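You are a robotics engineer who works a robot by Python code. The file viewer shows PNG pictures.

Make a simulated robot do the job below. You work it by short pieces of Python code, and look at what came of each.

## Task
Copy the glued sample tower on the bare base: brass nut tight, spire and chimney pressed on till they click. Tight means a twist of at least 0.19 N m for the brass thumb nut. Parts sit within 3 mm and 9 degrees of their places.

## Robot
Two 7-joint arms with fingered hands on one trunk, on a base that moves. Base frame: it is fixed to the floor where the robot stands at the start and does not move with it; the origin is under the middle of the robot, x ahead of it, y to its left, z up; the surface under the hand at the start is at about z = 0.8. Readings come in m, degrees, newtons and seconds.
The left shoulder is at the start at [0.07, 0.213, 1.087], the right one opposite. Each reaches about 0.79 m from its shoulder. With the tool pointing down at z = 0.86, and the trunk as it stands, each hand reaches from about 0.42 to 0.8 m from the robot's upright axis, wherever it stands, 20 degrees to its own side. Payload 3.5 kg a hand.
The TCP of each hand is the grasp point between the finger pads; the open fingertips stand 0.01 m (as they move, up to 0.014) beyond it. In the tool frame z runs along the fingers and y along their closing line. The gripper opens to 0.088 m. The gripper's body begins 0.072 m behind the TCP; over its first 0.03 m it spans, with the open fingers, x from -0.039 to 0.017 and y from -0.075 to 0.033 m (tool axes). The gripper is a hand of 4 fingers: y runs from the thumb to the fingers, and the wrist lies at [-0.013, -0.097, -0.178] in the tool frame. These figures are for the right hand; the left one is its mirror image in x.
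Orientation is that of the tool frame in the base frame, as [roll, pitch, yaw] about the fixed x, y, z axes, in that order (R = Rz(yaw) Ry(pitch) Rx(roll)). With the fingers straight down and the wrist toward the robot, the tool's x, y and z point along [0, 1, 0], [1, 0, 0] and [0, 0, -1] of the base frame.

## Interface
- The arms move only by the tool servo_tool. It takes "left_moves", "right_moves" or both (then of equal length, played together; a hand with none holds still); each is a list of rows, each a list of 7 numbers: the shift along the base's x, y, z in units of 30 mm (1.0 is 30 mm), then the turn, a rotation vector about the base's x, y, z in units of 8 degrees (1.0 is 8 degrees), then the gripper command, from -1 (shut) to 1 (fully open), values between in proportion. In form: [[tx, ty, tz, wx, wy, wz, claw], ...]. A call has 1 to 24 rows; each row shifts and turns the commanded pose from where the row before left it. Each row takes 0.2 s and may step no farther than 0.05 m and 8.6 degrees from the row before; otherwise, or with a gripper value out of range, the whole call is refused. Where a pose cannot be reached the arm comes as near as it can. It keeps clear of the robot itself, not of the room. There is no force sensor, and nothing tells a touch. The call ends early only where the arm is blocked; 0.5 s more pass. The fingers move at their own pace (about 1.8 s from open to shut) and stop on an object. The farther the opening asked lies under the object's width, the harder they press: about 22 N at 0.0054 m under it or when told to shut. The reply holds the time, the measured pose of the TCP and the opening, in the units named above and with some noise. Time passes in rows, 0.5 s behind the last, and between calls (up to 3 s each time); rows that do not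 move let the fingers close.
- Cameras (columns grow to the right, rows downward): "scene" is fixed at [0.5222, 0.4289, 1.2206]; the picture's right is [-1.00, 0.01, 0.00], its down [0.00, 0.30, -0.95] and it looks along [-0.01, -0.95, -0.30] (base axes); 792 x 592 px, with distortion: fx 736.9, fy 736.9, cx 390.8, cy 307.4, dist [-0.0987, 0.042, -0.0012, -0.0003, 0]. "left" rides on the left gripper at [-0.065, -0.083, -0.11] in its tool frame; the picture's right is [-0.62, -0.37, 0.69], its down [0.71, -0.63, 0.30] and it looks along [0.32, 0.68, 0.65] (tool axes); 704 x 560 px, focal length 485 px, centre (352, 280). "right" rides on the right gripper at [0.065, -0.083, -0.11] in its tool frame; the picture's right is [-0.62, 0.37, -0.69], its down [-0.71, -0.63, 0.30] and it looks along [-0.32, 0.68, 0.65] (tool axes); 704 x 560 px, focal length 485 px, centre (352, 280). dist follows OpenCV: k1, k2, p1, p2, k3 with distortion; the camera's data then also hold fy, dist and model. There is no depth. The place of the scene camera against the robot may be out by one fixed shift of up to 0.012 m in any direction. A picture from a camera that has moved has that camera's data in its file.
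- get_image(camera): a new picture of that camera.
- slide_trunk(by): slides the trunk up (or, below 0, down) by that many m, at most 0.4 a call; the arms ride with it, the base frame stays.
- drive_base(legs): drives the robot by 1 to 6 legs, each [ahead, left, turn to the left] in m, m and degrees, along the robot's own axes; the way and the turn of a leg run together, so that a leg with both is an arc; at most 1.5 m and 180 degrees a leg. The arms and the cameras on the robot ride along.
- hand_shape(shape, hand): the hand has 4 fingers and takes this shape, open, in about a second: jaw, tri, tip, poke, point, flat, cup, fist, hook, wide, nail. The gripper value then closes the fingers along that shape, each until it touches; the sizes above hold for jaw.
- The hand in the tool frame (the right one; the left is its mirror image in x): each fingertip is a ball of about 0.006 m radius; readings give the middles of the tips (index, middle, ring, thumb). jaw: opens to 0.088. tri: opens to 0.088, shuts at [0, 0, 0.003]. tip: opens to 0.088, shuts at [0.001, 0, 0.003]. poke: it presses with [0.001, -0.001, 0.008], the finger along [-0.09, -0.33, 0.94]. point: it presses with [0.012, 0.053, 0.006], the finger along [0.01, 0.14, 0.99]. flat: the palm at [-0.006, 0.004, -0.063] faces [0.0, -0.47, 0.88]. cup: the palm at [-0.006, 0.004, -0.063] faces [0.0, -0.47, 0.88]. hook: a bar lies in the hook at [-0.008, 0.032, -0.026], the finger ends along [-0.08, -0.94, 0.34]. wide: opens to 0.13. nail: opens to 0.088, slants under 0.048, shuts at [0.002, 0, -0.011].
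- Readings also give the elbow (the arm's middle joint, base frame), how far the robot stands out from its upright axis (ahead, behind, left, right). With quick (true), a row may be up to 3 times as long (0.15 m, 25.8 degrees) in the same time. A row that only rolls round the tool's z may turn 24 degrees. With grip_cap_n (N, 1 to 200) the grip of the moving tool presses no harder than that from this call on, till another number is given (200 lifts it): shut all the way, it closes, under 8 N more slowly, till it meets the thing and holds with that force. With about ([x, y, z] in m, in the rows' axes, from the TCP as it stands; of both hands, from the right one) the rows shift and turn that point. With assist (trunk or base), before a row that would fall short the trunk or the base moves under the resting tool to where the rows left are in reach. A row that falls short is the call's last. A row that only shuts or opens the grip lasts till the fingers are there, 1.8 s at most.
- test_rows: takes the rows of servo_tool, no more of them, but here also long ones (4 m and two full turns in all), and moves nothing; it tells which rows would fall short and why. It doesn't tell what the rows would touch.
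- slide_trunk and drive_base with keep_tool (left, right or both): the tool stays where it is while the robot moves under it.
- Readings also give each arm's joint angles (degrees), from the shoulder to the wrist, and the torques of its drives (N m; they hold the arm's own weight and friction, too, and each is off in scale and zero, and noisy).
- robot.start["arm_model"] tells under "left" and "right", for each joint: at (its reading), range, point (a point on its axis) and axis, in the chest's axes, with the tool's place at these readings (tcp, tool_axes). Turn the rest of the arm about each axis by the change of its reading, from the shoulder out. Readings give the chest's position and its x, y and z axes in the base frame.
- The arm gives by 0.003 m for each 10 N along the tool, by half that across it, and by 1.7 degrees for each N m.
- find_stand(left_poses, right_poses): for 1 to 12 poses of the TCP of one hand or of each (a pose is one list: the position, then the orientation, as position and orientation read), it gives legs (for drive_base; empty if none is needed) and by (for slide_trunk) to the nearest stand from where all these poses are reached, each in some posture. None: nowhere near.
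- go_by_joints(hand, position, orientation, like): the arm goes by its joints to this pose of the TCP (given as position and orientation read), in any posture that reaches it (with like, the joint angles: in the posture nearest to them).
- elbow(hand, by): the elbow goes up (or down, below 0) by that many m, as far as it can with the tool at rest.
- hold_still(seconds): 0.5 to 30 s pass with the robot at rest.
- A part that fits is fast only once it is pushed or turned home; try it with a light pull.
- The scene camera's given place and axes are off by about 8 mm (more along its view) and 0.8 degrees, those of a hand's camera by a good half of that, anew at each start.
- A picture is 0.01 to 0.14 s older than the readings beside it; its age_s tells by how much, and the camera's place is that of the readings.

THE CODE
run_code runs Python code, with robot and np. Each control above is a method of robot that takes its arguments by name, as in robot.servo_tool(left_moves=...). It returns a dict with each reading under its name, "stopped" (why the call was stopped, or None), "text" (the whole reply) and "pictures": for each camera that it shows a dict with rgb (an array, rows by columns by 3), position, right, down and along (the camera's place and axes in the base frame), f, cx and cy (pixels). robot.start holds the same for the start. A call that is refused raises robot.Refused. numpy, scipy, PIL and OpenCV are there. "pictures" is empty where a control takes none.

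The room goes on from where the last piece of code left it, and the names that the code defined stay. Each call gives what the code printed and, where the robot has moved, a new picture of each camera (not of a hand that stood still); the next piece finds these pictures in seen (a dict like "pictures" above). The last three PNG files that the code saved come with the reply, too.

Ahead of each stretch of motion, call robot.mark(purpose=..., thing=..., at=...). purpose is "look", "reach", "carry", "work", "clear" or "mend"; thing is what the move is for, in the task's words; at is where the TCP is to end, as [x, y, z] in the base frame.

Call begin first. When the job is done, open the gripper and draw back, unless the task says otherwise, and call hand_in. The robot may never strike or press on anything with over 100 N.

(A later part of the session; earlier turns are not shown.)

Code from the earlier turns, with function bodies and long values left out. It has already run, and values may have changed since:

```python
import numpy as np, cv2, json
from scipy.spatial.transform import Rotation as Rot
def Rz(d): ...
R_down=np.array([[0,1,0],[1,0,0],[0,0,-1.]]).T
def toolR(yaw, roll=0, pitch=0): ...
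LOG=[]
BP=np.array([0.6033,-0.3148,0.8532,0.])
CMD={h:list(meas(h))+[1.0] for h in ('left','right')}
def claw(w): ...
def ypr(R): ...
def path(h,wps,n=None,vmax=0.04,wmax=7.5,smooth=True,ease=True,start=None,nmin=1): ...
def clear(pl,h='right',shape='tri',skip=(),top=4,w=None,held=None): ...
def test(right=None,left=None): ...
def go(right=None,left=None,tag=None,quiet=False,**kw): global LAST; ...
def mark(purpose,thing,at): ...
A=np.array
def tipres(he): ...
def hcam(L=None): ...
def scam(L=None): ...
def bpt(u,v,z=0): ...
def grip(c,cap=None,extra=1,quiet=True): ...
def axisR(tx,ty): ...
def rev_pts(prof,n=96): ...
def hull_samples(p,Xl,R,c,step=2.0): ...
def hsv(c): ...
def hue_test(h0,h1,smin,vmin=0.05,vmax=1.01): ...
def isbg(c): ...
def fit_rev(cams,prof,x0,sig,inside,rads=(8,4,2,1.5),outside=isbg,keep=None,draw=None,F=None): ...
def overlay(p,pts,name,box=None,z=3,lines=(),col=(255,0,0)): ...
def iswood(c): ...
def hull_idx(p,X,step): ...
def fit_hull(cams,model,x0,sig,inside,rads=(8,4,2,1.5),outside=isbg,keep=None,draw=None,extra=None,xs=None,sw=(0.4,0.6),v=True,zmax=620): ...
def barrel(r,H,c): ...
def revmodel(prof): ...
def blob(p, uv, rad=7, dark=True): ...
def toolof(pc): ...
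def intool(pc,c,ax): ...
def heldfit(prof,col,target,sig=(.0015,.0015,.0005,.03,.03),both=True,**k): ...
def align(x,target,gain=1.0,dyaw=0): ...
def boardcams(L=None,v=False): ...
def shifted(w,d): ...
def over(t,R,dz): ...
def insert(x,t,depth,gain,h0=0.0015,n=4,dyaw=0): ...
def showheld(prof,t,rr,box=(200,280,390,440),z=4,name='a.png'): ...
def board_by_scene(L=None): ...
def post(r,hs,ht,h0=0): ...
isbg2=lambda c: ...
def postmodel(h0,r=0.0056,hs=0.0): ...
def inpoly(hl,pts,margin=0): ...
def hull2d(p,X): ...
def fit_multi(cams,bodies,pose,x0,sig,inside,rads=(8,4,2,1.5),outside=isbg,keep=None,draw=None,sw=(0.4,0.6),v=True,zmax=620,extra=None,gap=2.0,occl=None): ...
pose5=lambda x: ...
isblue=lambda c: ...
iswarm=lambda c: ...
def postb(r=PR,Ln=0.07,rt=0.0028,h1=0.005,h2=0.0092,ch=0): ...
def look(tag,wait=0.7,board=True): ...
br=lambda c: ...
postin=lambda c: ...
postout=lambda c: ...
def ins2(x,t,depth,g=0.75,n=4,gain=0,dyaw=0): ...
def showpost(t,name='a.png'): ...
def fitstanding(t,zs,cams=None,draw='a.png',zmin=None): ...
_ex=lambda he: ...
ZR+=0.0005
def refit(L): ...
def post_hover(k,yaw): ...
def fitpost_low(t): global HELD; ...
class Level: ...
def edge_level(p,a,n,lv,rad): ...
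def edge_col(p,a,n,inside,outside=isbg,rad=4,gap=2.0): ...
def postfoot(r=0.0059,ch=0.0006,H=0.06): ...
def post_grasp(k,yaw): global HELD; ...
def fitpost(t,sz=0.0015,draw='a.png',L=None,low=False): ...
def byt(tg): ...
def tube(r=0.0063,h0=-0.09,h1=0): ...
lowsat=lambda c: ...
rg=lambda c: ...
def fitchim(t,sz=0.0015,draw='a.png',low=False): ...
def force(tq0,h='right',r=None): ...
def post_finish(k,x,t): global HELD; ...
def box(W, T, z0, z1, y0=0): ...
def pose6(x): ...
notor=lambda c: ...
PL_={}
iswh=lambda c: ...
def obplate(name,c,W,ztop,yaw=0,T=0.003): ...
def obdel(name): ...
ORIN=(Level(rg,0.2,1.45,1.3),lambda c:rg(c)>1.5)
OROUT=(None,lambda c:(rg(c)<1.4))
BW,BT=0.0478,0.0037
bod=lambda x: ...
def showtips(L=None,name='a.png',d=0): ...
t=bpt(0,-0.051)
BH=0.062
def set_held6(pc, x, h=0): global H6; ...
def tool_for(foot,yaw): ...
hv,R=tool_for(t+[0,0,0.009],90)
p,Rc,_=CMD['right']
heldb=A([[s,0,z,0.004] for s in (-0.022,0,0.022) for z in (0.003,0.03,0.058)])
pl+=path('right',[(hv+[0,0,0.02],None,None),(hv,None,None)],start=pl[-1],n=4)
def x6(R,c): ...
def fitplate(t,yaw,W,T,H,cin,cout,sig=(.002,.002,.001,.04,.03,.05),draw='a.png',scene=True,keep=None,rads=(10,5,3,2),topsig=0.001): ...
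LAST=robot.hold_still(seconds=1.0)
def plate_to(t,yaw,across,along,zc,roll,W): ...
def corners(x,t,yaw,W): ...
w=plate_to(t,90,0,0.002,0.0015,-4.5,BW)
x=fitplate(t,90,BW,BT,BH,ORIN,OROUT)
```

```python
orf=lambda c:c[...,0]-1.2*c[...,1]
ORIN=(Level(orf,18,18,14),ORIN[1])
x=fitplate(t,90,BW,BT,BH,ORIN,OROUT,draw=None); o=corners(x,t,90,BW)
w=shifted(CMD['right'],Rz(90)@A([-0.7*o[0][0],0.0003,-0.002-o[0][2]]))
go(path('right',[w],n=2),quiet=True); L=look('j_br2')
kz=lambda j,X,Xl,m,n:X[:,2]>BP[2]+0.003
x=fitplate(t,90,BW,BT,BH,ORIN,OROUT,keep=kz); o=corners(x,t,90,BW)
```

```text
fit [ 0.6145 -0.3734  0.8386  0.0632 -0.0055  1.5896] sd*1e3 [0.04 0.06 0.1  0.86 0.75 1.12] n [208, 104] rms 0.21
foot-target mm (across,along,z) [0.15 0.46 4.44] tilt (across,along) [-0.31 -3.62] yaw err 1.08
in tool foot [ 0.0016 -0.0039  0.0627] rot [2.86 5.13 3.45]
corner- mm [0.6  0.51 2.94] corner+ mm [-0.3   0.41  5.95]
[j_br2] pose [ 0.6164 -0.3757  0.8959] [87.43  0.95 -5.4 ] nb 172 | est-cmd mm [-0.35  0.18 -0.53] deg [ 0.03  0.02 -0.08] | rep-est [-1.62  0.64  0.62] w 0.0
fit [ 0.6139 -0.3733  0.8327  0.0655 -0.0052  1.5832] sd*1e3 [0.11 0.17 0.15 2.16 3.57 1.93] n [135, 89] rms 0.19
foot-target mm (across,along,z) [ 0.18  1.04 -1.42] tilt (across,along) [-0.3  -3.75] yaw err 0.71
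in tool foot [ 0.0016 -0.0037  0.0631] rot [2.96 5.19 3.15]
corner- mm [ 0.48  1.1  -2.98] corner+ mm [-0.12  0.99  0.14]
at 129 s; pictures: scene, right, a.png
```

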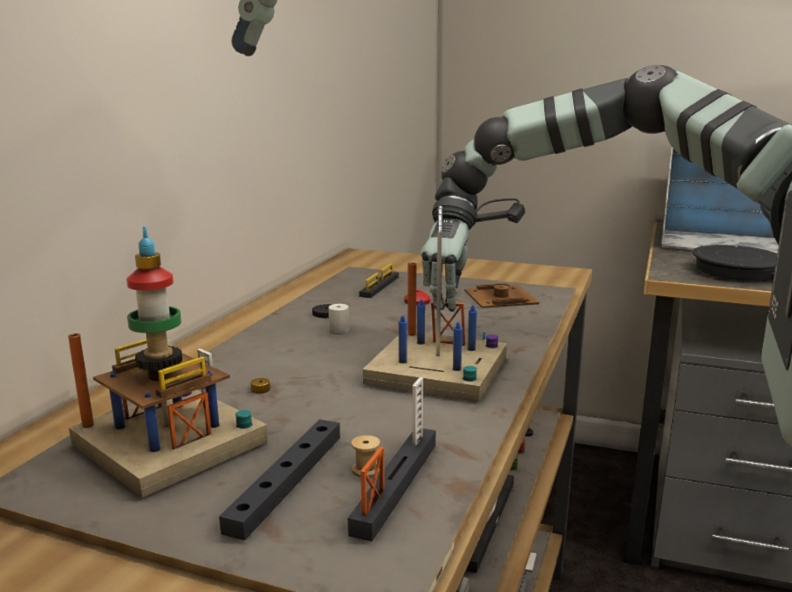

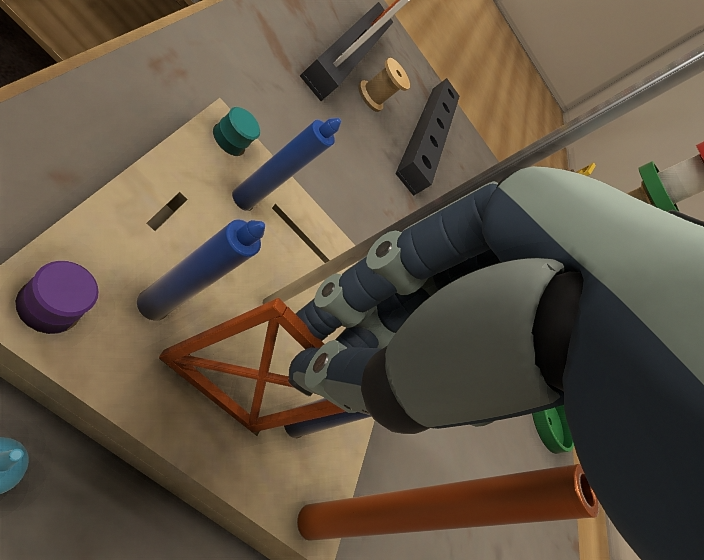

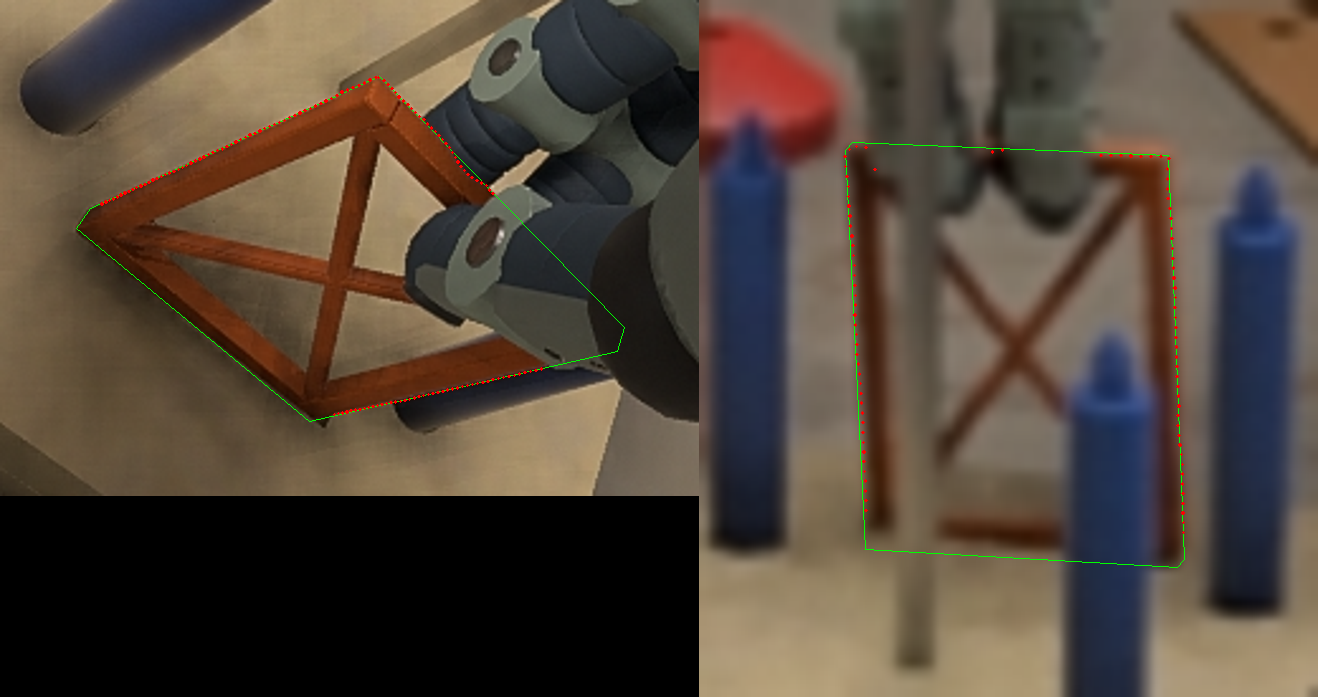

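```python
w1=shifted(CMD['right'],Rz(90)@A([0,-0.0014,0.0002])); w2=plate_to(t,90,0,-0.0002,-0.0115,0,BW)
go([w1]+path('right',[w2],start=w1,n=5,ease=False),quiet=True); L=look('d_br2')
x=fitplate(t,90,BW,BT,BH,ORIN,OROUT,keep=kz); o=corners(x,t,90,BW)
```

```text
[d_br2] pose [ 0.6133 -0.3765  0.8856] [86.87 -2.7  -5.17] nb 188 | est-cmd mm [-0.24 -0.94 -0.25] deg [-0.1   0.11  0.15] | rep-est [-1.62  0.56 -0.48] w 0.0
fit [ 0.6147 -0.3733  0.8224  0.004  -0.0206  1.5673] sd*1e3 [0.15 0.23 0.17 2.95 4.73 2.1 ] n [112, 72] rms 0.17
foot-target mm (across,along,z) [  0.21   0.28 -11.68] tilt (across,along) [-1.18 -0.23] yaw err -0.2
in tool foot [ 0.0017 -0.0025  0.0632] rot [3.09 3.93 2.76]
corner- mm [  0.12   0.28 -11.77] corner+ mm [  0.29   0.28 -11.58]
at 131 s; pictures: scene, right, a.png
```

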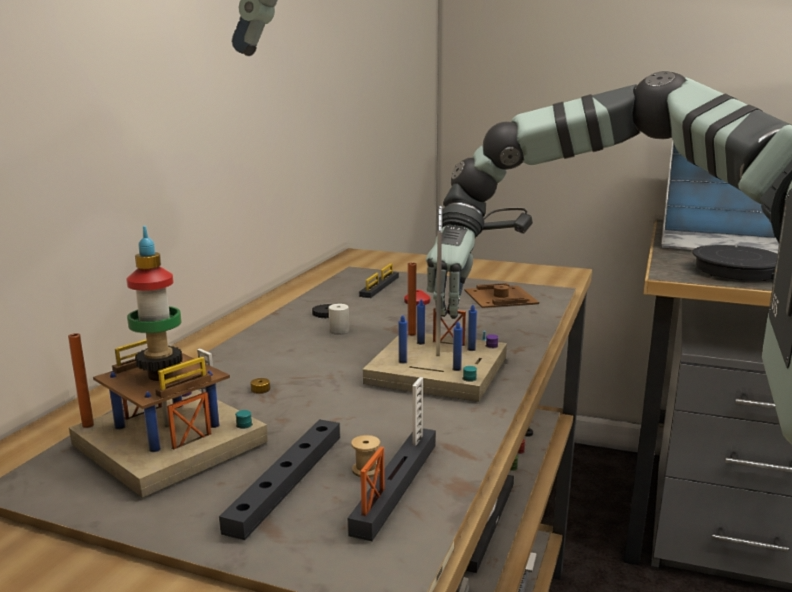

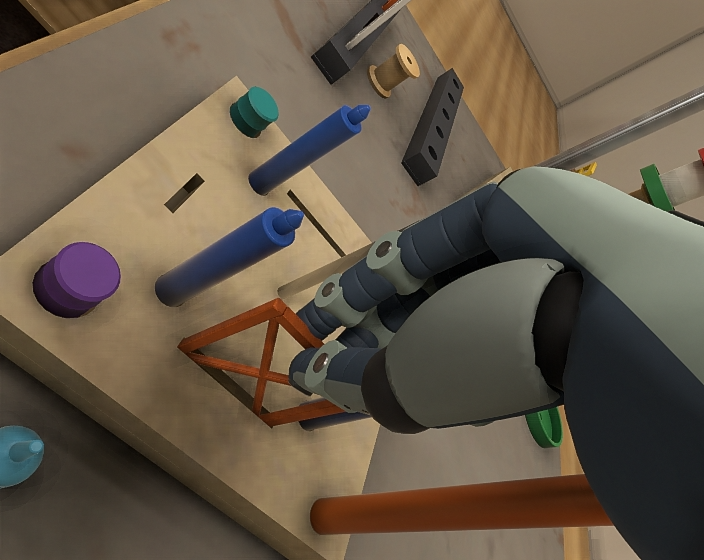

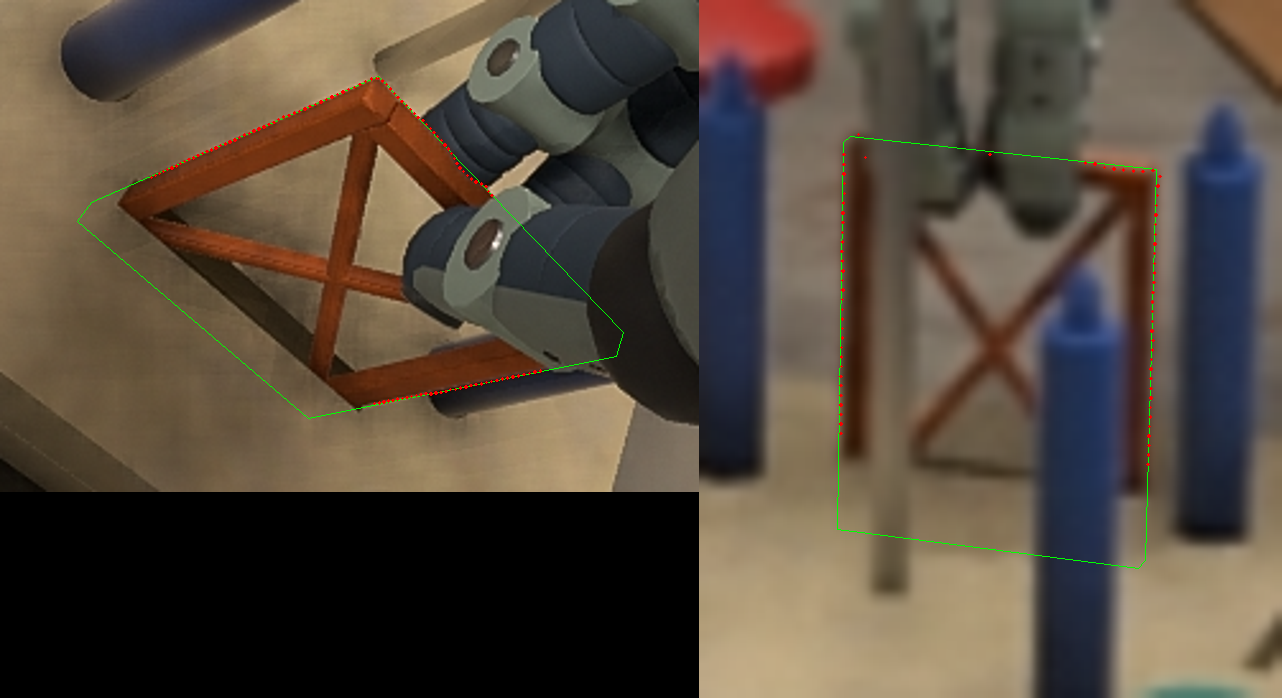

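```python
w=CMD['right']; mark('clear','orange brace',w[0]+[0,0,0.04])
go([[w[0],w[1],claw(0.014)]],quiet=True); obplate('brR',t,0.048,BP[2]+0.05,yaw=90)
g=PL_['br1']; R=toolR(0); hp=A([g[0]-0.0005,g[1],0.901]); p,R0_,_=CMD['right']
mark('reach','orange brace',hp-[0,0,0.023])
pl=path('right',[(p+[0,-0.002,0.055],R0_,None),(A([0.575,-0.40,0.95]),toolR(75),None),(A([0.525,-0.36,0.955]),toolR(58),None),(A([0.53,-0.22,0.96]),toolR(35),None),(A([0.56,-0.04,0.96]),toolR(8),claw(0.024)),(hp+[0,0,0.04],R,None),(hp,R,None)],vmax=0.046)
clear(pl,skip=['brR'],top=5)
pt=path('right',[(hp+[0,0,0.1],R,None),(A([0.60,-0.10,1.0]),toolR(-45),None),(A([0.615,-0.23,0.97]),toolR(-95),None),(A([0.615,-0.2715,0.885]),toolR(-95,0,-4),None)],start=pl[-1],vmax=0.1,wmax=20)
pq=path('right',[(p+[0,0,0.06],R0_,None),(A([0.53,-0.3,0.96]),toolR(45),None),(hp,R,None)],vmax=0.1,wmax=20); test(pq+pt)
```

```text
n 16 ik 0.2 q [128. -20.  62.  90.  61.  -1.  20.] clear mm: [('postC', 18, 1, 10), ('br1', 18, 16, 10), ('postD', 19, 1, 2), ('rod', 21, 1, 6), ('chimney', 22, 1, 26)]
right hand would fall short: row 14 (row 14: the arm would meet the robot's body; short by 0.051 m and 19.0 degrees; another posture of the arm reaches the last pose; with assist the robot looks for a place from which the rows are in reach)
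right fingertips at the last pose, as now bent (base frame): [[0.479, -0.487, 0.883], [0.465, -0.48, 0.883], [0.463, -0.454, 0.933], [0.484, -0.46, 0.882]]
at 132 s; pictures: scene, right
```

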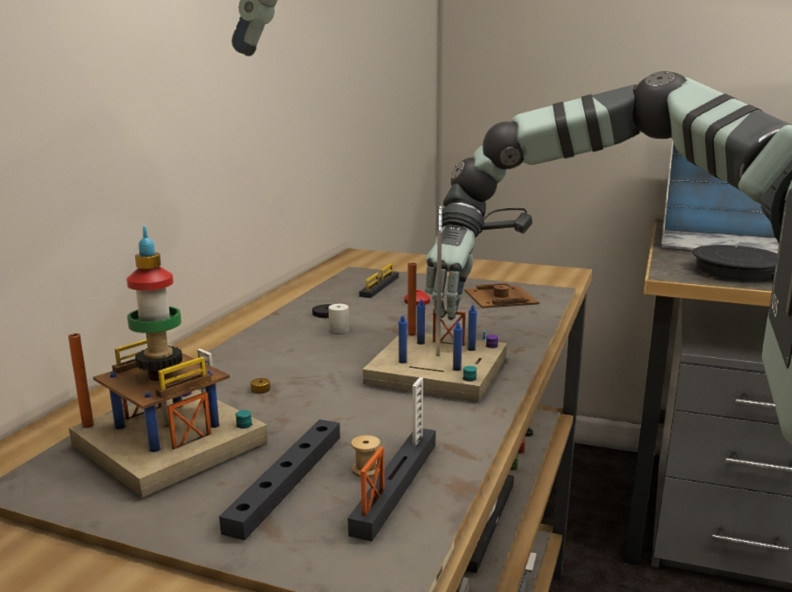

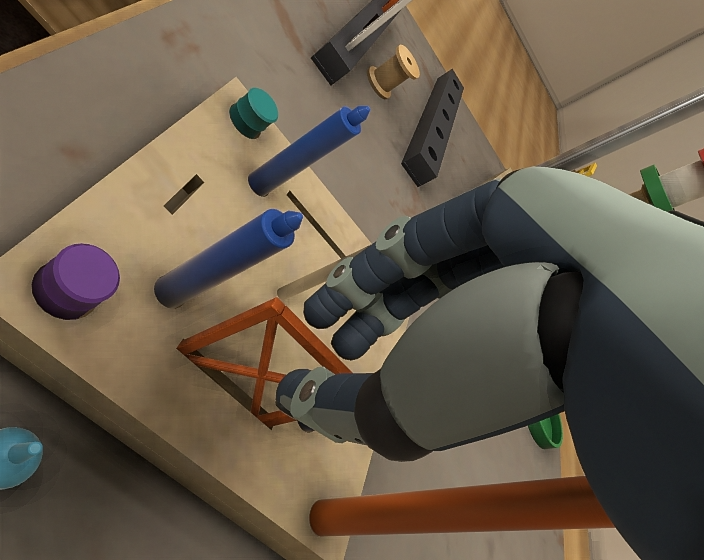

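```python
go(pl); L=look('a_br1',board=False)
y=fit_multi([L['pc']],[box(BW,BT,-0.045,0)],pose6,np.r_[g[:2],0.877,g[3:6]],[.003,.003,.0003,.005,.005,.005],ORIN,outside=OROUT,rads=(10,5,3,2),gap=2,keep=lambda j,X,Xl,m,n:X[:,2]>ZR+0.008,draw='a.png',zmax=600)
t=bpt(0,0.051)
for yw in (-88,-96):
    pt=path('right',[(hp+[0,0,0.1],R,None),(A([0.59,-0.10,1.0]),toolR(-12),None),(A([0.62,-0.21,1.0]),toolR(-50),None),(A([0.62,-0.245,0.98]),toolR(yw),None),(A([0.615,-0.2715,0.94]),toolR(yw,0,-4),None),(A([0.615,-0.2715,0.885]),toolR(yw,0,-4),None)],vmax=0.048,wmax=8.2)
    clear(pt,w=0.004,held=heldb,skip=['br1'],top=5); test(pt[:24])
```

```text
t137.1 right at [0.5663 0.0419 0.9036] ypr [ 0.1 -0.3 -0.1] err mm [1.9 2.  2.6] deg [-0.3 -0.1  0.1] w 0.0227 
  q [125.6, -18.8, 65.4, 89.0, 66.0, 1.1, 17.8] tq [11.51, 5.9, 3.62, -2.97, 0.18, 0.36, 0.02] elb [ 0.395 -0.173  1.234] chest [ 0.1032 -0.0767  1.0865]
[a_br1] pose [0.5647 0.0402 0.9015] [ 0.07 -0.37 -0.19] nb 0 | est-cmd mm [0.37 0.29 0.52] deg [-0.37 -0.19  0.07] | rep-est [0.56 0.43 0.78] w 0.0227
fit [ 0.5649  0.038   0.8771 -0.0076 -0.0023  0.0054] sd*1e3 [0.15 0.08 0.24 4.2  2.68 2.5 ] n [80] rms 0.12
n 18 ik 0.1 q [123.  -8.  32.  82.  78. -31.  63.] clear mm: [('floor', -11, 18, 59), ('postA', 8, 17, 59), ('postB', 9, 17, 65), ('rod', 20, 17, 43), ('teal', 30, 18, 58)]
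every row is in reach
right fingertips at the last pose, as now bent (base frame): [[0.478, -0.492, 0.884], [0.465, -0.486, 0.883], [0.461, -0.456, 0.932], [0.484, -0.454, 0.882]]
n 19 ik 0.1 q [121. -12.  27.  76.  78. -39.  65.] clear mm: [('floor', -11, 19, 59), ('postB', 8, 18, 65), ('postA', 10, 18, 59), ('rod', 19, 18, 38), ('teal', 28, 19, 59)]
every row is in reach
right fingertips at the last pose, as now bent (base frame): [[0.476, -0.491, 0.884], [0.463, -0.484, 0.883], [0.463, -0.454, 0.932], [0.486, -0.455, 0.881]]
at 137 s; pictures: scene, right, a.png
```

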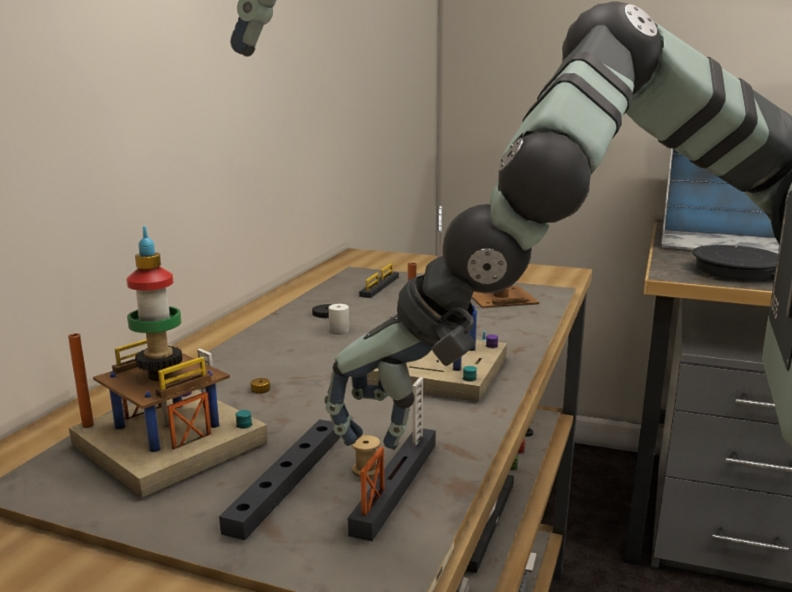

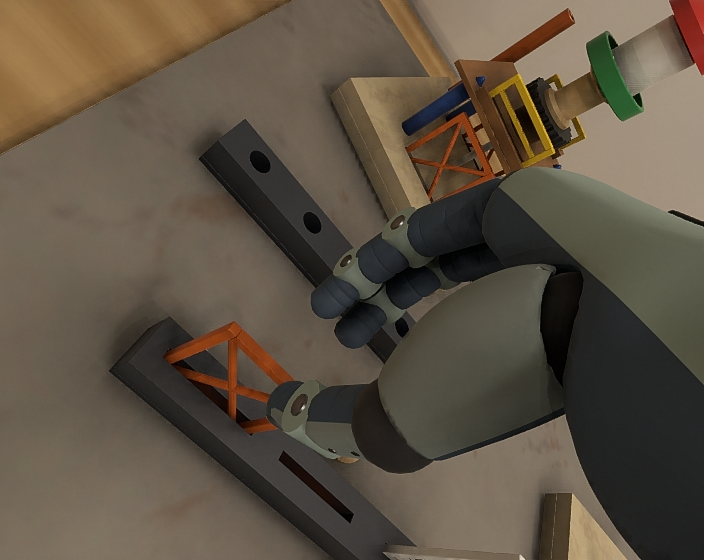

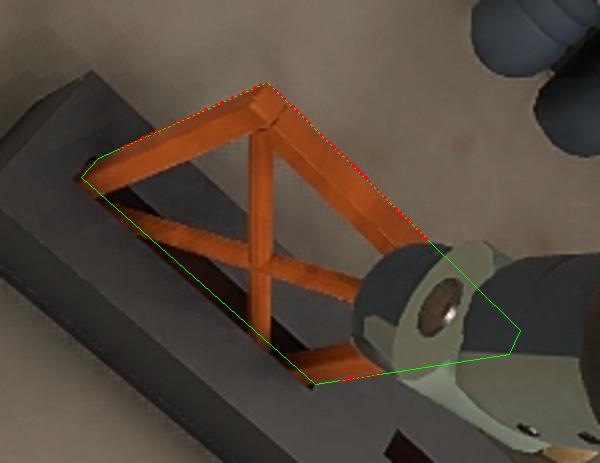

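```python
top=y[:3]; R=toolR(np.degrees(y[5])); gp=top-R@A([0,0.0,0.001])
go(path('right',[(gp,R,claw(0.014))],n=3)+[[gp,R,-1]]*2,quiet=True,grip_cap_n=10); print(LAST['right_fingertips'])
mark('carry','orange brace',t+[0,0,0.052]); obdel('br1'); p,Rc,_=CMD['right']
go(path('right',[(p+[0,0,0.03],None,None)],n=4,ease=False),quiet=True); L=look('l_br1',board=False)
H6=(A([0,-0.002,0.0627]),R_down.T@np.eye(3))
x=fitplate(p,0,BW,BT,BH,ORIN,OROUT,sig=(.004,.004,.001,.06,.06,.08),rads=(14,8,4,2),scene=False)
```

```text
[[0.0065, 0.0062, 0.0031], [-0.0077, 0.0057, 0.003], [-0.021, -0.0048, -0.0549], [-0.0005, -0.0056, 0.0017]]
[l_br1] pose [0.5651 0.0388 0.9082] [ 0.02 -0.22 -0.1 ] nb 0 | est-cmd mm [0.12 0.84 0.17] deg [-0.22 -0.1  -0.29] | rep-est [0.18 1.26 0.26] w 0.0
fit [ 0.5644  0.0411  0.8454  0.0263 -0.0419 -0.0387] sd*1e3 [0.07 0.05 0.16 0.8  0.82 1.48] n [203] rms 0.17
foot-target mm (across,along,z) [ -0.55   3.15 -32.64] tilt (across,along) [ 1.51 -2.4 ] yaw err -2.22
in tool foot [ 0.0026 -0.0008  0.0628] rot [ 2.59  1.65 -2.24]
at 142 s; pictures: scene, right, a.png
```

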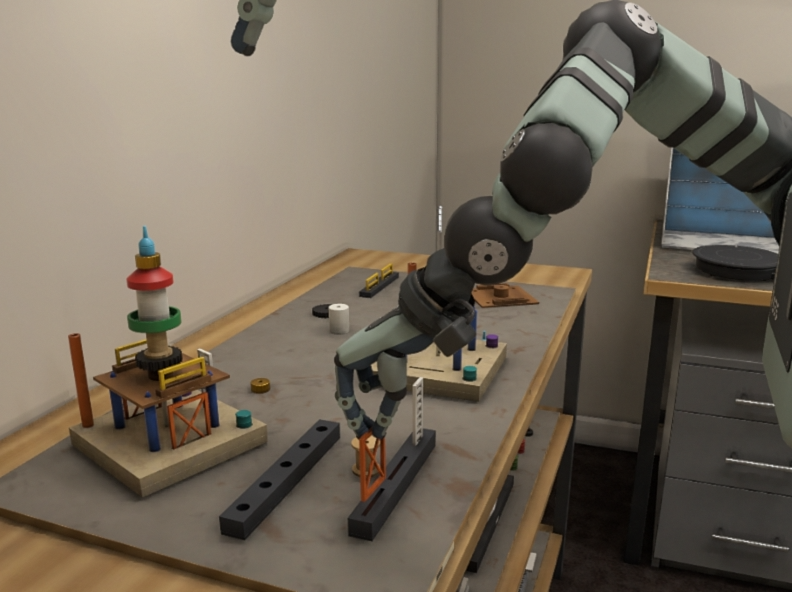

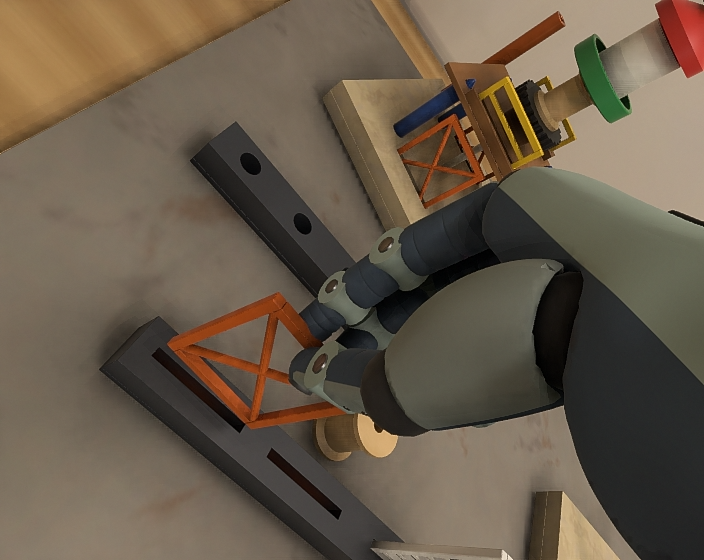

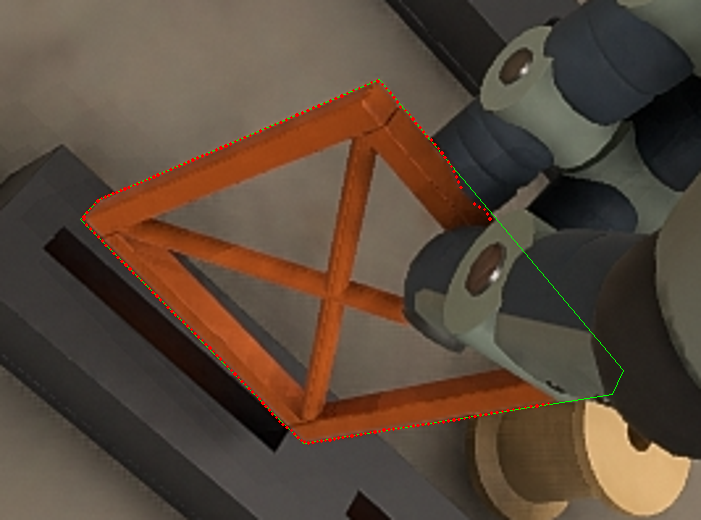

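```python
w=plate_to(t,-90,0,0.0012,0.008,-4,BW); hv,R=w[0],w[1]; p,Rc,_=CMD['right']; print(hv,ypr(R))
pl=path('right',[(p+[0,0,0.088],None,None),(A([0.59,-0.10,1.0]),toolR(-12),None),(A([0.62,-0.21,0.995]),toolR(-50),None),(hv+[0.003,0.028,0.06],R,None),(hv+[0,0.008,0.035],R,None)],vmax=0.045)
pl+=path('right',[(hv+[0,0.001,0.016],None,None),(hv,None,None)],start=pl[-1],n=3)
clear(pl,w=0.004,held=heldb,top=6)
go(pl); L=look('h_br1'); x=fitplate(t,-90,BW,BT,BH,ORIN,OROUT,sig=(.004,.004,.001,.06,.06,.08),rads=(14,8,4,2)); o=corners(x,t,-90,BW)
```

```text
[ 0.6121 -0.2705  0.9065] [-87.8    1.38  -1.76]
n 20 ik 0.2 q [127.  -6.  34.  85.  78. -31.  64.] clear mm: [('postA', 9, 20, 58), ('floor', 10, 20, 59), ('postB', 12, 20, 65), ('rod', 18, 20, 38), ('teal', 27, 20, 59), ('lad', 35, 5, 59)]
t146.2 right at [ 0.6123 -0.2686  0.9074] ypr [-87.8   1.1  -2.1] err mm [0.3 1.9 0.9] deg [-0.35  0.26 -0.01] w 0.0 
  q [130.2, -10.0, 27.8, 87.5, 70.4, -35.8, 67.4] tq [13.41, 2.87, 0.46, -3.74, 0.74, 0.13, 0.01] elb [ 0.406 -0.227  1.252] chest [ 0.1029 -0.0782  1.0875]
[h_br1] pose [ 0.6121 -0.268   0.9066] [-87.86   1.06  -2.13] nb 141 | est-cmd mm [0.01 2.49 0.12] deg [-0.39  0.3  -0.07] | rep-est [-0.91 -1.88  0.01] w 0.0
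fit [ 0.6151 -0.2689  0.8435 -0.0573 -0.0067 -1.5699] sd*1e3 [0.04 0.05 0.1  0.8  0.72 1.17] n [201, 139] rms 0.14
foot-target mm (across,along,z) [-2.62  0.09  9.42] tilt (across,along) [ 0.38 -3.28] yaw err 0.05
in tool foot [ 0.0018 -0.0014  0.0631] rot [ 2.18  2.43 -2.14]
corner- mm [-2.6   0.13  8.05] corner+ mm [-2.64  0.05 10.79]
at 146 s; pictures: scene, right, a.png
```

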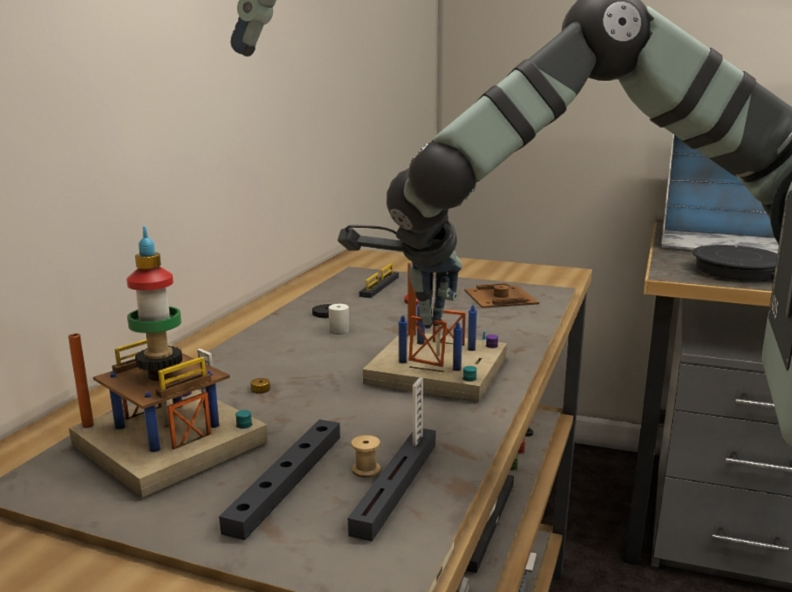

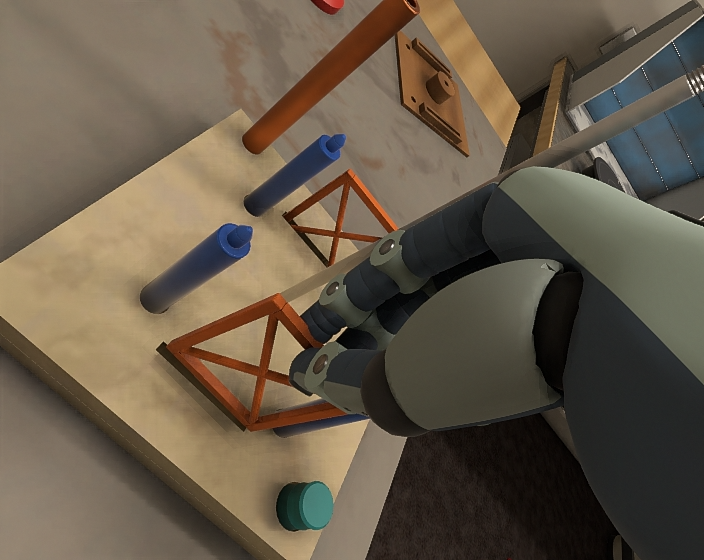

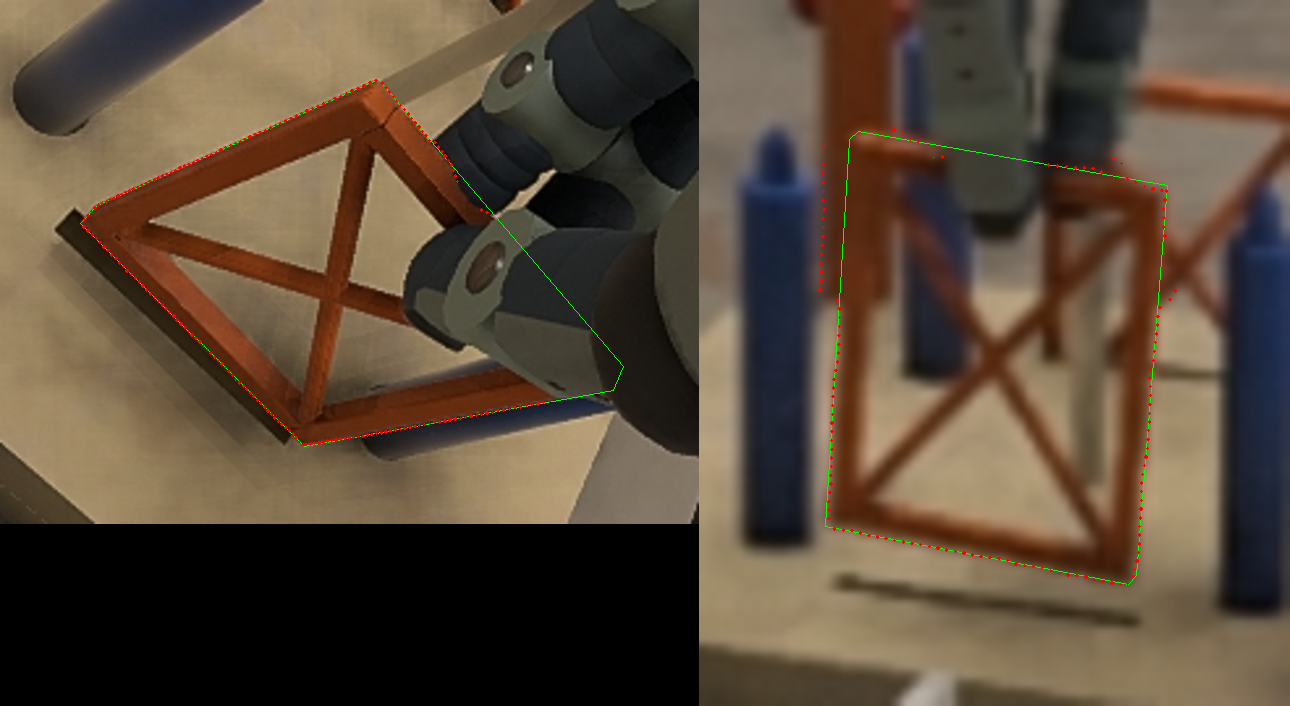

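```python
def plate_dip(k,t,yaw,W,T,H,cin,cout,roll=-4.3,along=0.0012,scene=True,dip=0.002,keep=None):
    w=plate_to(t,yaw,0,along,0.0018,roll,W)
    go([shifted(w,[0,0,0.0035]),w],quiet=True); L=look('i_'+k); x=fitplate(t,yaw,W,T,H,cin,cout,draw='b.png',scene=scene,keep=keep); o=corners(x,t,yaw,W)[0 if roll<0 else 1]
    if abs(o[0])>0.0012: print('not centred'); return x
    w=shifted(CMD['right'],Rz(yaw)@A([-0.7*o[0],0.7*(along-o[1]),0])); 
    go([shifted(w,[0,0,-0.0006]),shifted(w,[0,0,-dip-o[2]])],quiet=True); L=look('j_'+k)
    x=fitplate(t,yaw,W,T,H,cin,cout,keep=lambda j,X,Xl,m,n:(X[:,2]>t[2]+0.003)&(keep(j,X,Xl,m,n) if keep else True),scene=scene); corners(x,t,yaw,W); return x
x=plate_dip('br1',t,-90,BW,BT,BH,ORIN,OROUT)
```

```text
[i_br1] pose [ 0.6132 -0.2703  0.9008] [-87.87   2.17  -2.32] nb 141 | est-cmd mm [ 1.17 -0.03  0.12] deg [ 0.23 -0.09  0.05] | rep-est [-0.72 -0.35 -0.68] w 0.0
fit [ 0.6174 -0.2714  0.8377 -0.077  -0.0033 -1.5741] sd*1e3 [0.04 0.06 0.1  0.82 0.73 1.21] n [201, 139] rms 0.17
foot-target mm (across,along,z) [-0.11  2.42  3.58] tilt (across,along) [ 0.19 -4.41] yaw err -0.19
in tool foot [ 0.0017 -0.0013  0.0632] rot [ 2.19  2.39 -2.36]
corner- mm [-0.19  2.5   1.75] corner+ mm [-0.03  2.35  5.41]
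[j_br1] pose [ 0.6118 -0.2709  0.8972] [-87.89   2.11  -2.37] nb 140 | est-cmd mm [-0.58 -0.47  0.07] deg [-0.05  0.06 -0.02] | rep-est [-0.19 -1.94 -0.45] w 0.0
fit [ 0.6157 -0.2721  0.8344 -0.0722  0.0011 -1.5728] sd*1e3 [0.09 0.16 0.18 1.8  3.3  2.28] n [131, 93] rms 0.15
foot-target mm (across,along,z) [0.54 0.74 0.25] tilt (across,along) [-0.06 -4.14] yaw err -0.12
in tool foot [ 0.0016 -0.0013  0.0629] rot [ 1.98  2.19 -2.27]
corner- mm [ 0.5   0.81 -1.47] corner+ mm [0.59 0.68 1.97]
at 148 s; pictures: scene, right, b.png, a.png
```

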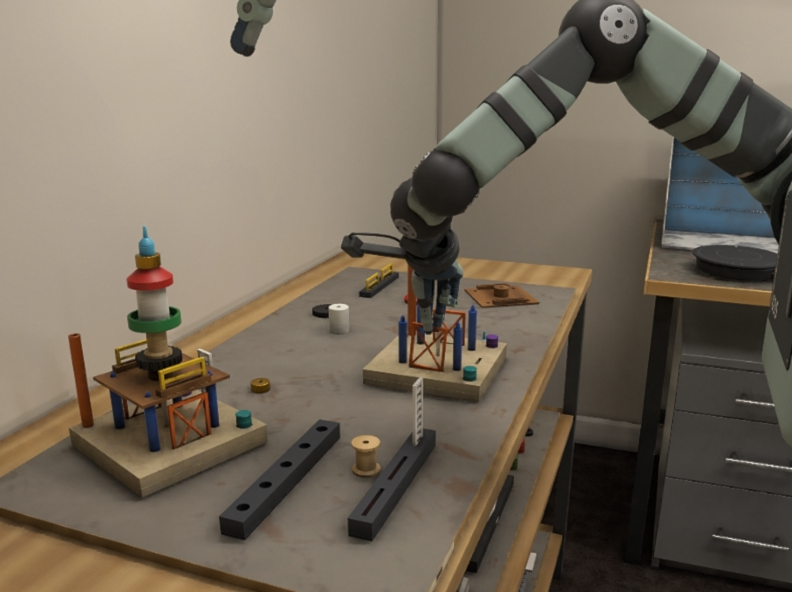

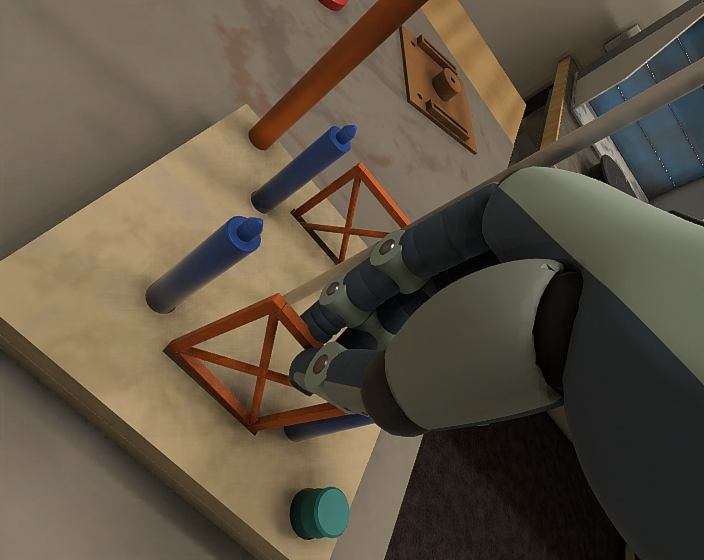

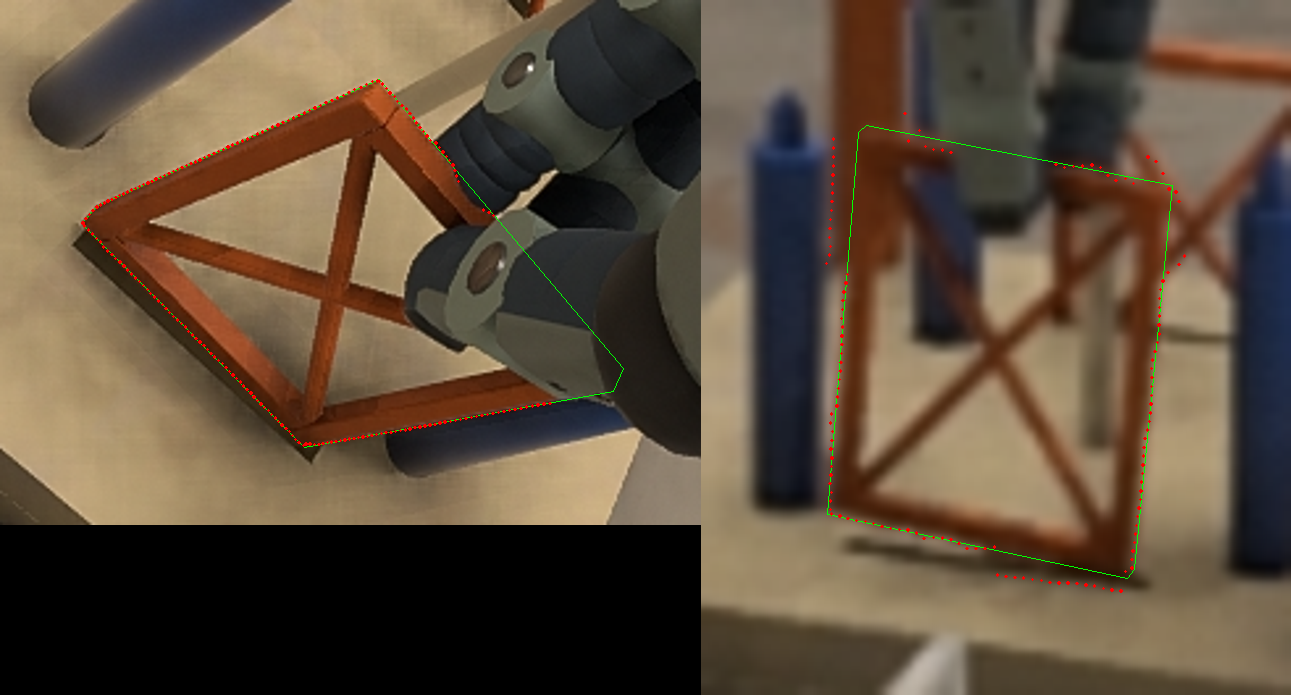

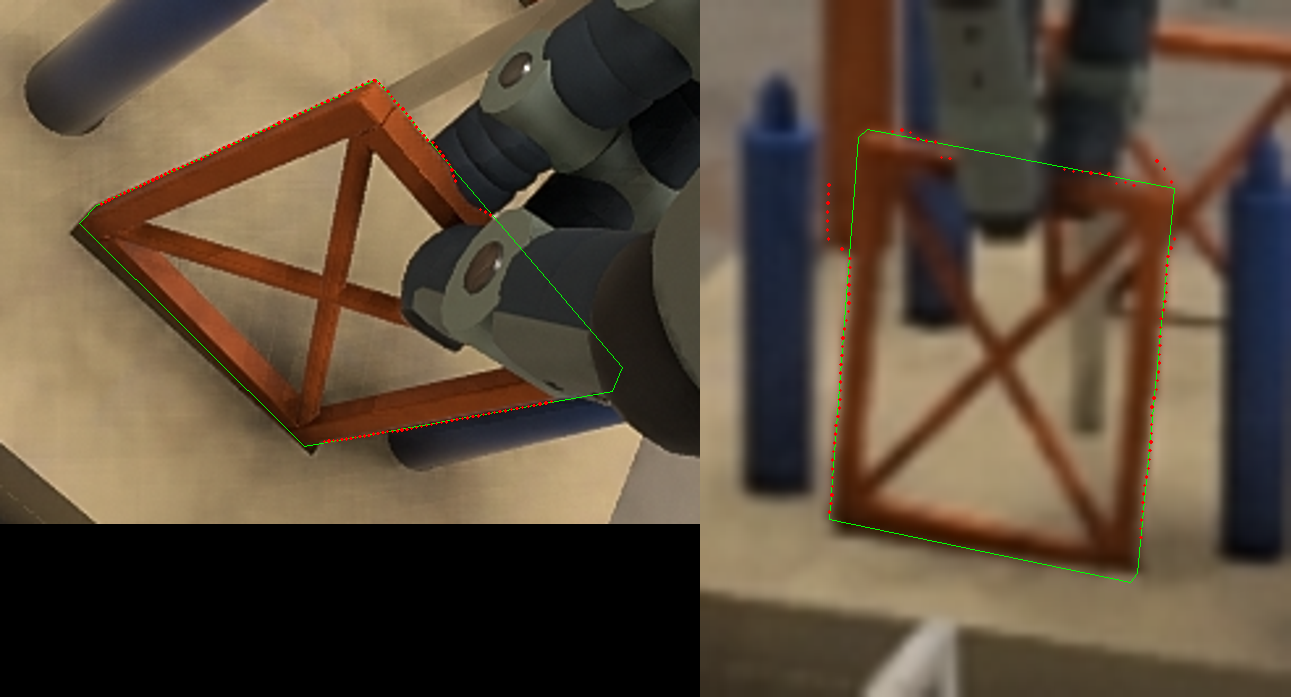

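```python
def plate_home(k,x,t,yaw,W,T,H,cin,cout,depth=0.0115,scene=True,keep=None):
    o=corners(x,t,yaw,W); i=0 if o[0][2]<o[1][2] else 1; s=-1 if i==0 else 1
    w1=shifted(CMD['right'],Rz(yaw)@A([0,-o[1-i][1]+s*0.0003,-max(0,o[1-i][2]-0.0008)])); w2=plate_to(t,yaw,0,s*0.0001,-depth,0,W)
    go([w1]+path('right',[w2],start=w1,n=5,ease=False),quiet=True); L=look('d_'+k)
    x=fitplate(t,yaw,W,T,H,cin,cout,keep=lambda j,X,Xl,m,n:(X[:,2]>t[2]+0.003)&(keep(j,X,Xl,m,n) if keep else True),scene=scene); corners(x,t,yaw,W); return x
x=plate_home('br1',x,t,-90,BW,BT,BH,ORIN,OROUT)
```

```text
corner- mm [ 0.5   0.81 -1.47] corner+ mm [0.59 0.68 1.97]
[d_br1] pose [ 0.6157 -0.269   0.8854] [-87.92  -1.56  -2.26] nb 150 | est-cmd mm [ 0.24  1.42 -0.1 ] deg [-0.09 -0.46 -0.14] | rep-est [-1.57 -1.75 -0.  ] w 0.0
fit [ 0.6147 -0.2717  0.8224  0.0041  0.0236 -1.573 ] sd*1e3 [0.12 0.23 0.18 2.39 4.53 2.46] n [102, 85] rms 0.15
foot-target mm (across,along,z) [  0.16  -0.26 -11.71] tilt (across,along) [-1.35  0.24] yaw err -0.12
in tool foot [0.0007 0.0002 0.0631] rot [ 1.26  0.95 -2.25]
corner- mm [  0.1   -0.26 -11.61] corner+ mm [  0.21  -0.26 -11.81]
at 149 s; pictures: scene, right, a.png
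```

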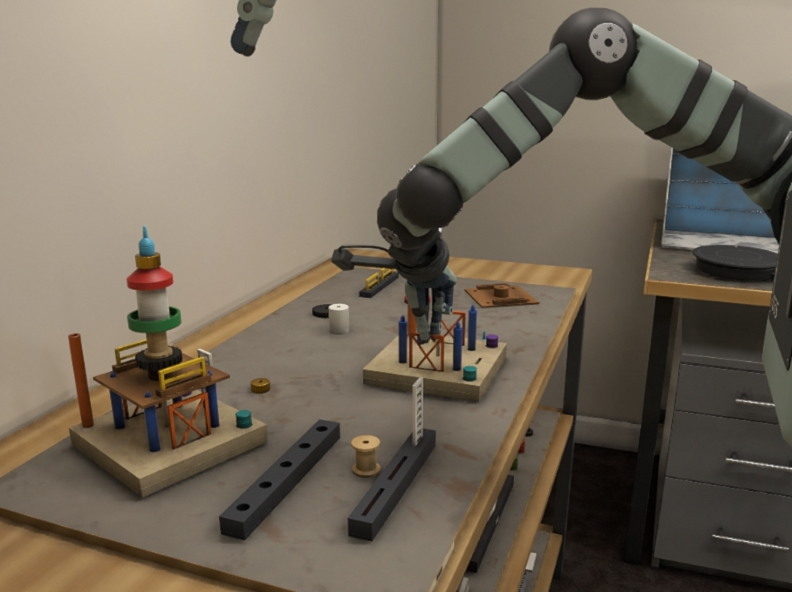

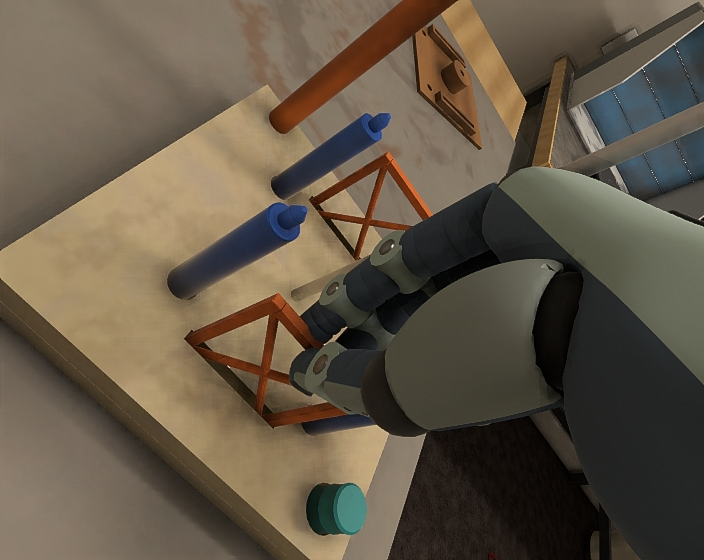

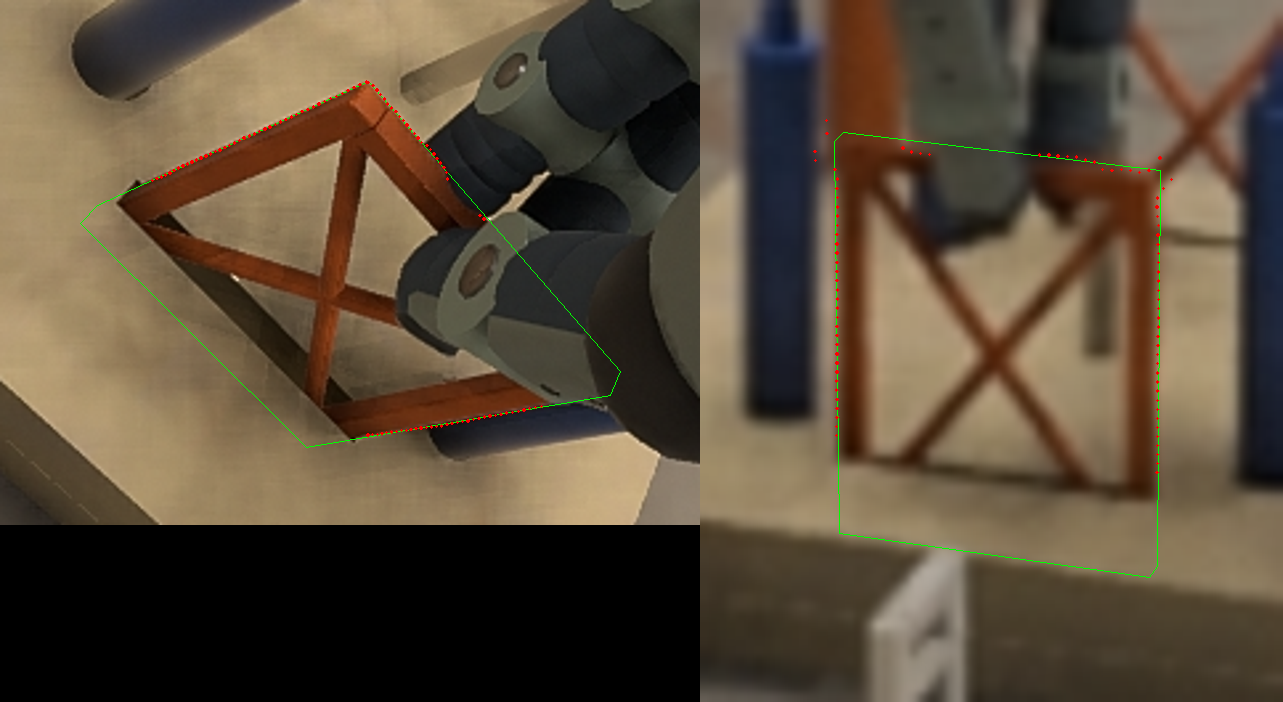

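```python
w=CMD['right']; mark('clear','orange brace',w[0]+[0,0,0.04])
go([[w[0],w[1],claw(0.014)]],quiet=True); obplate('brL',t,0.048,BP[2]+0.05,yaw=90)
R=toolR(0); hp=A([0.5645,-0.0895,0.925]); p,R0_,_=CMD['right']
mark('reach','white ladder',hp-[0,0,0.023])
pl=path('right',[(p+[0,0.002,0.055],R0_,None),(A([0.615,-0.235,0.955]),toolR(-72),None),(A([0.60,-0.17,0.965]),toolR(-38),None),(hp+[0,-0.005,0.035],toolR(-3),claw(0.024)),(hp,R,None)],vmax=0.046,wmax=8)
clear(pl,skip=['brL'],top=5)
go(pl); L=look('a_lad',board=False)
lum=lambda c:c.mean(-1)
y=fit_multi([L['pc'],scam()],lambda x:[box(x[6],x[7],-0.065,0)],pose6,[0.5648,-0.0895,0.902,0,0,0,0.0236,0.0037],[.003,.003,.002,.01,.005,.01,.0005,.0003],lambda c:(hsv(c)[1]<0.25)&(hsv(c)[2]>0.36),outside=lambda c:(hsv(c)[2]<0.3)|(hsv(c)[1]>0.3),rads=(10,5,3,2),gap=2,keep=lambda j,X,Xl,m,n:X[:,2]>ZR+0.008,draw='a.png',zmax=700)
```

```text
n 14 ik 0.0 q [147.  -6.  44. 117.  39.   1.  24.] clear mm: [('lad', 17, 14, 28), ('postA', 18, 1, 10), ('postB', 18, 1, 2), ('rod', 19, 1, 16), ('floor', 48, 1, 28)]
t154.3 right at [ 0.5647 -0.0921  0.9254] ypr [ 0.2 -0.6  0.1] err mm [ 0.2 -2.6  0.4] deg [-0.6  0.1  0.2] w 0.0207 
  q [147.4, -6.2, 44.1, 117.5, 39.1, 0.7, 24.1] tq [10.72, 4.75, 2.01, -3.19, 0.37, 0.29, 0.11] elb [ 0.344 -0.24   1.324] chest [ 0.1028 -0.078   1.0875]
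[a_lad] pose [ 0.5638 -0.0907  0.9245] [ 0.07 -0.69  0.18] nb 0 | est-cmd mm [-0.71 -1.18 -0.54] deg [-0.69  0.18  0.07] | rep-est [-1.07 -1.78 -0.82] w 0.0207
fit [ 0.5639 -0.086   0.9018  0.0024  0.0001 -0.0076  0.0227  0.0039] sd*1e3 [0.16 0.17 0.27 4.23 3.71 8.62 0.15 0.2 ] n [37, 50] rms 0.16
at 154 s; pictures: scene, right, a.png
```

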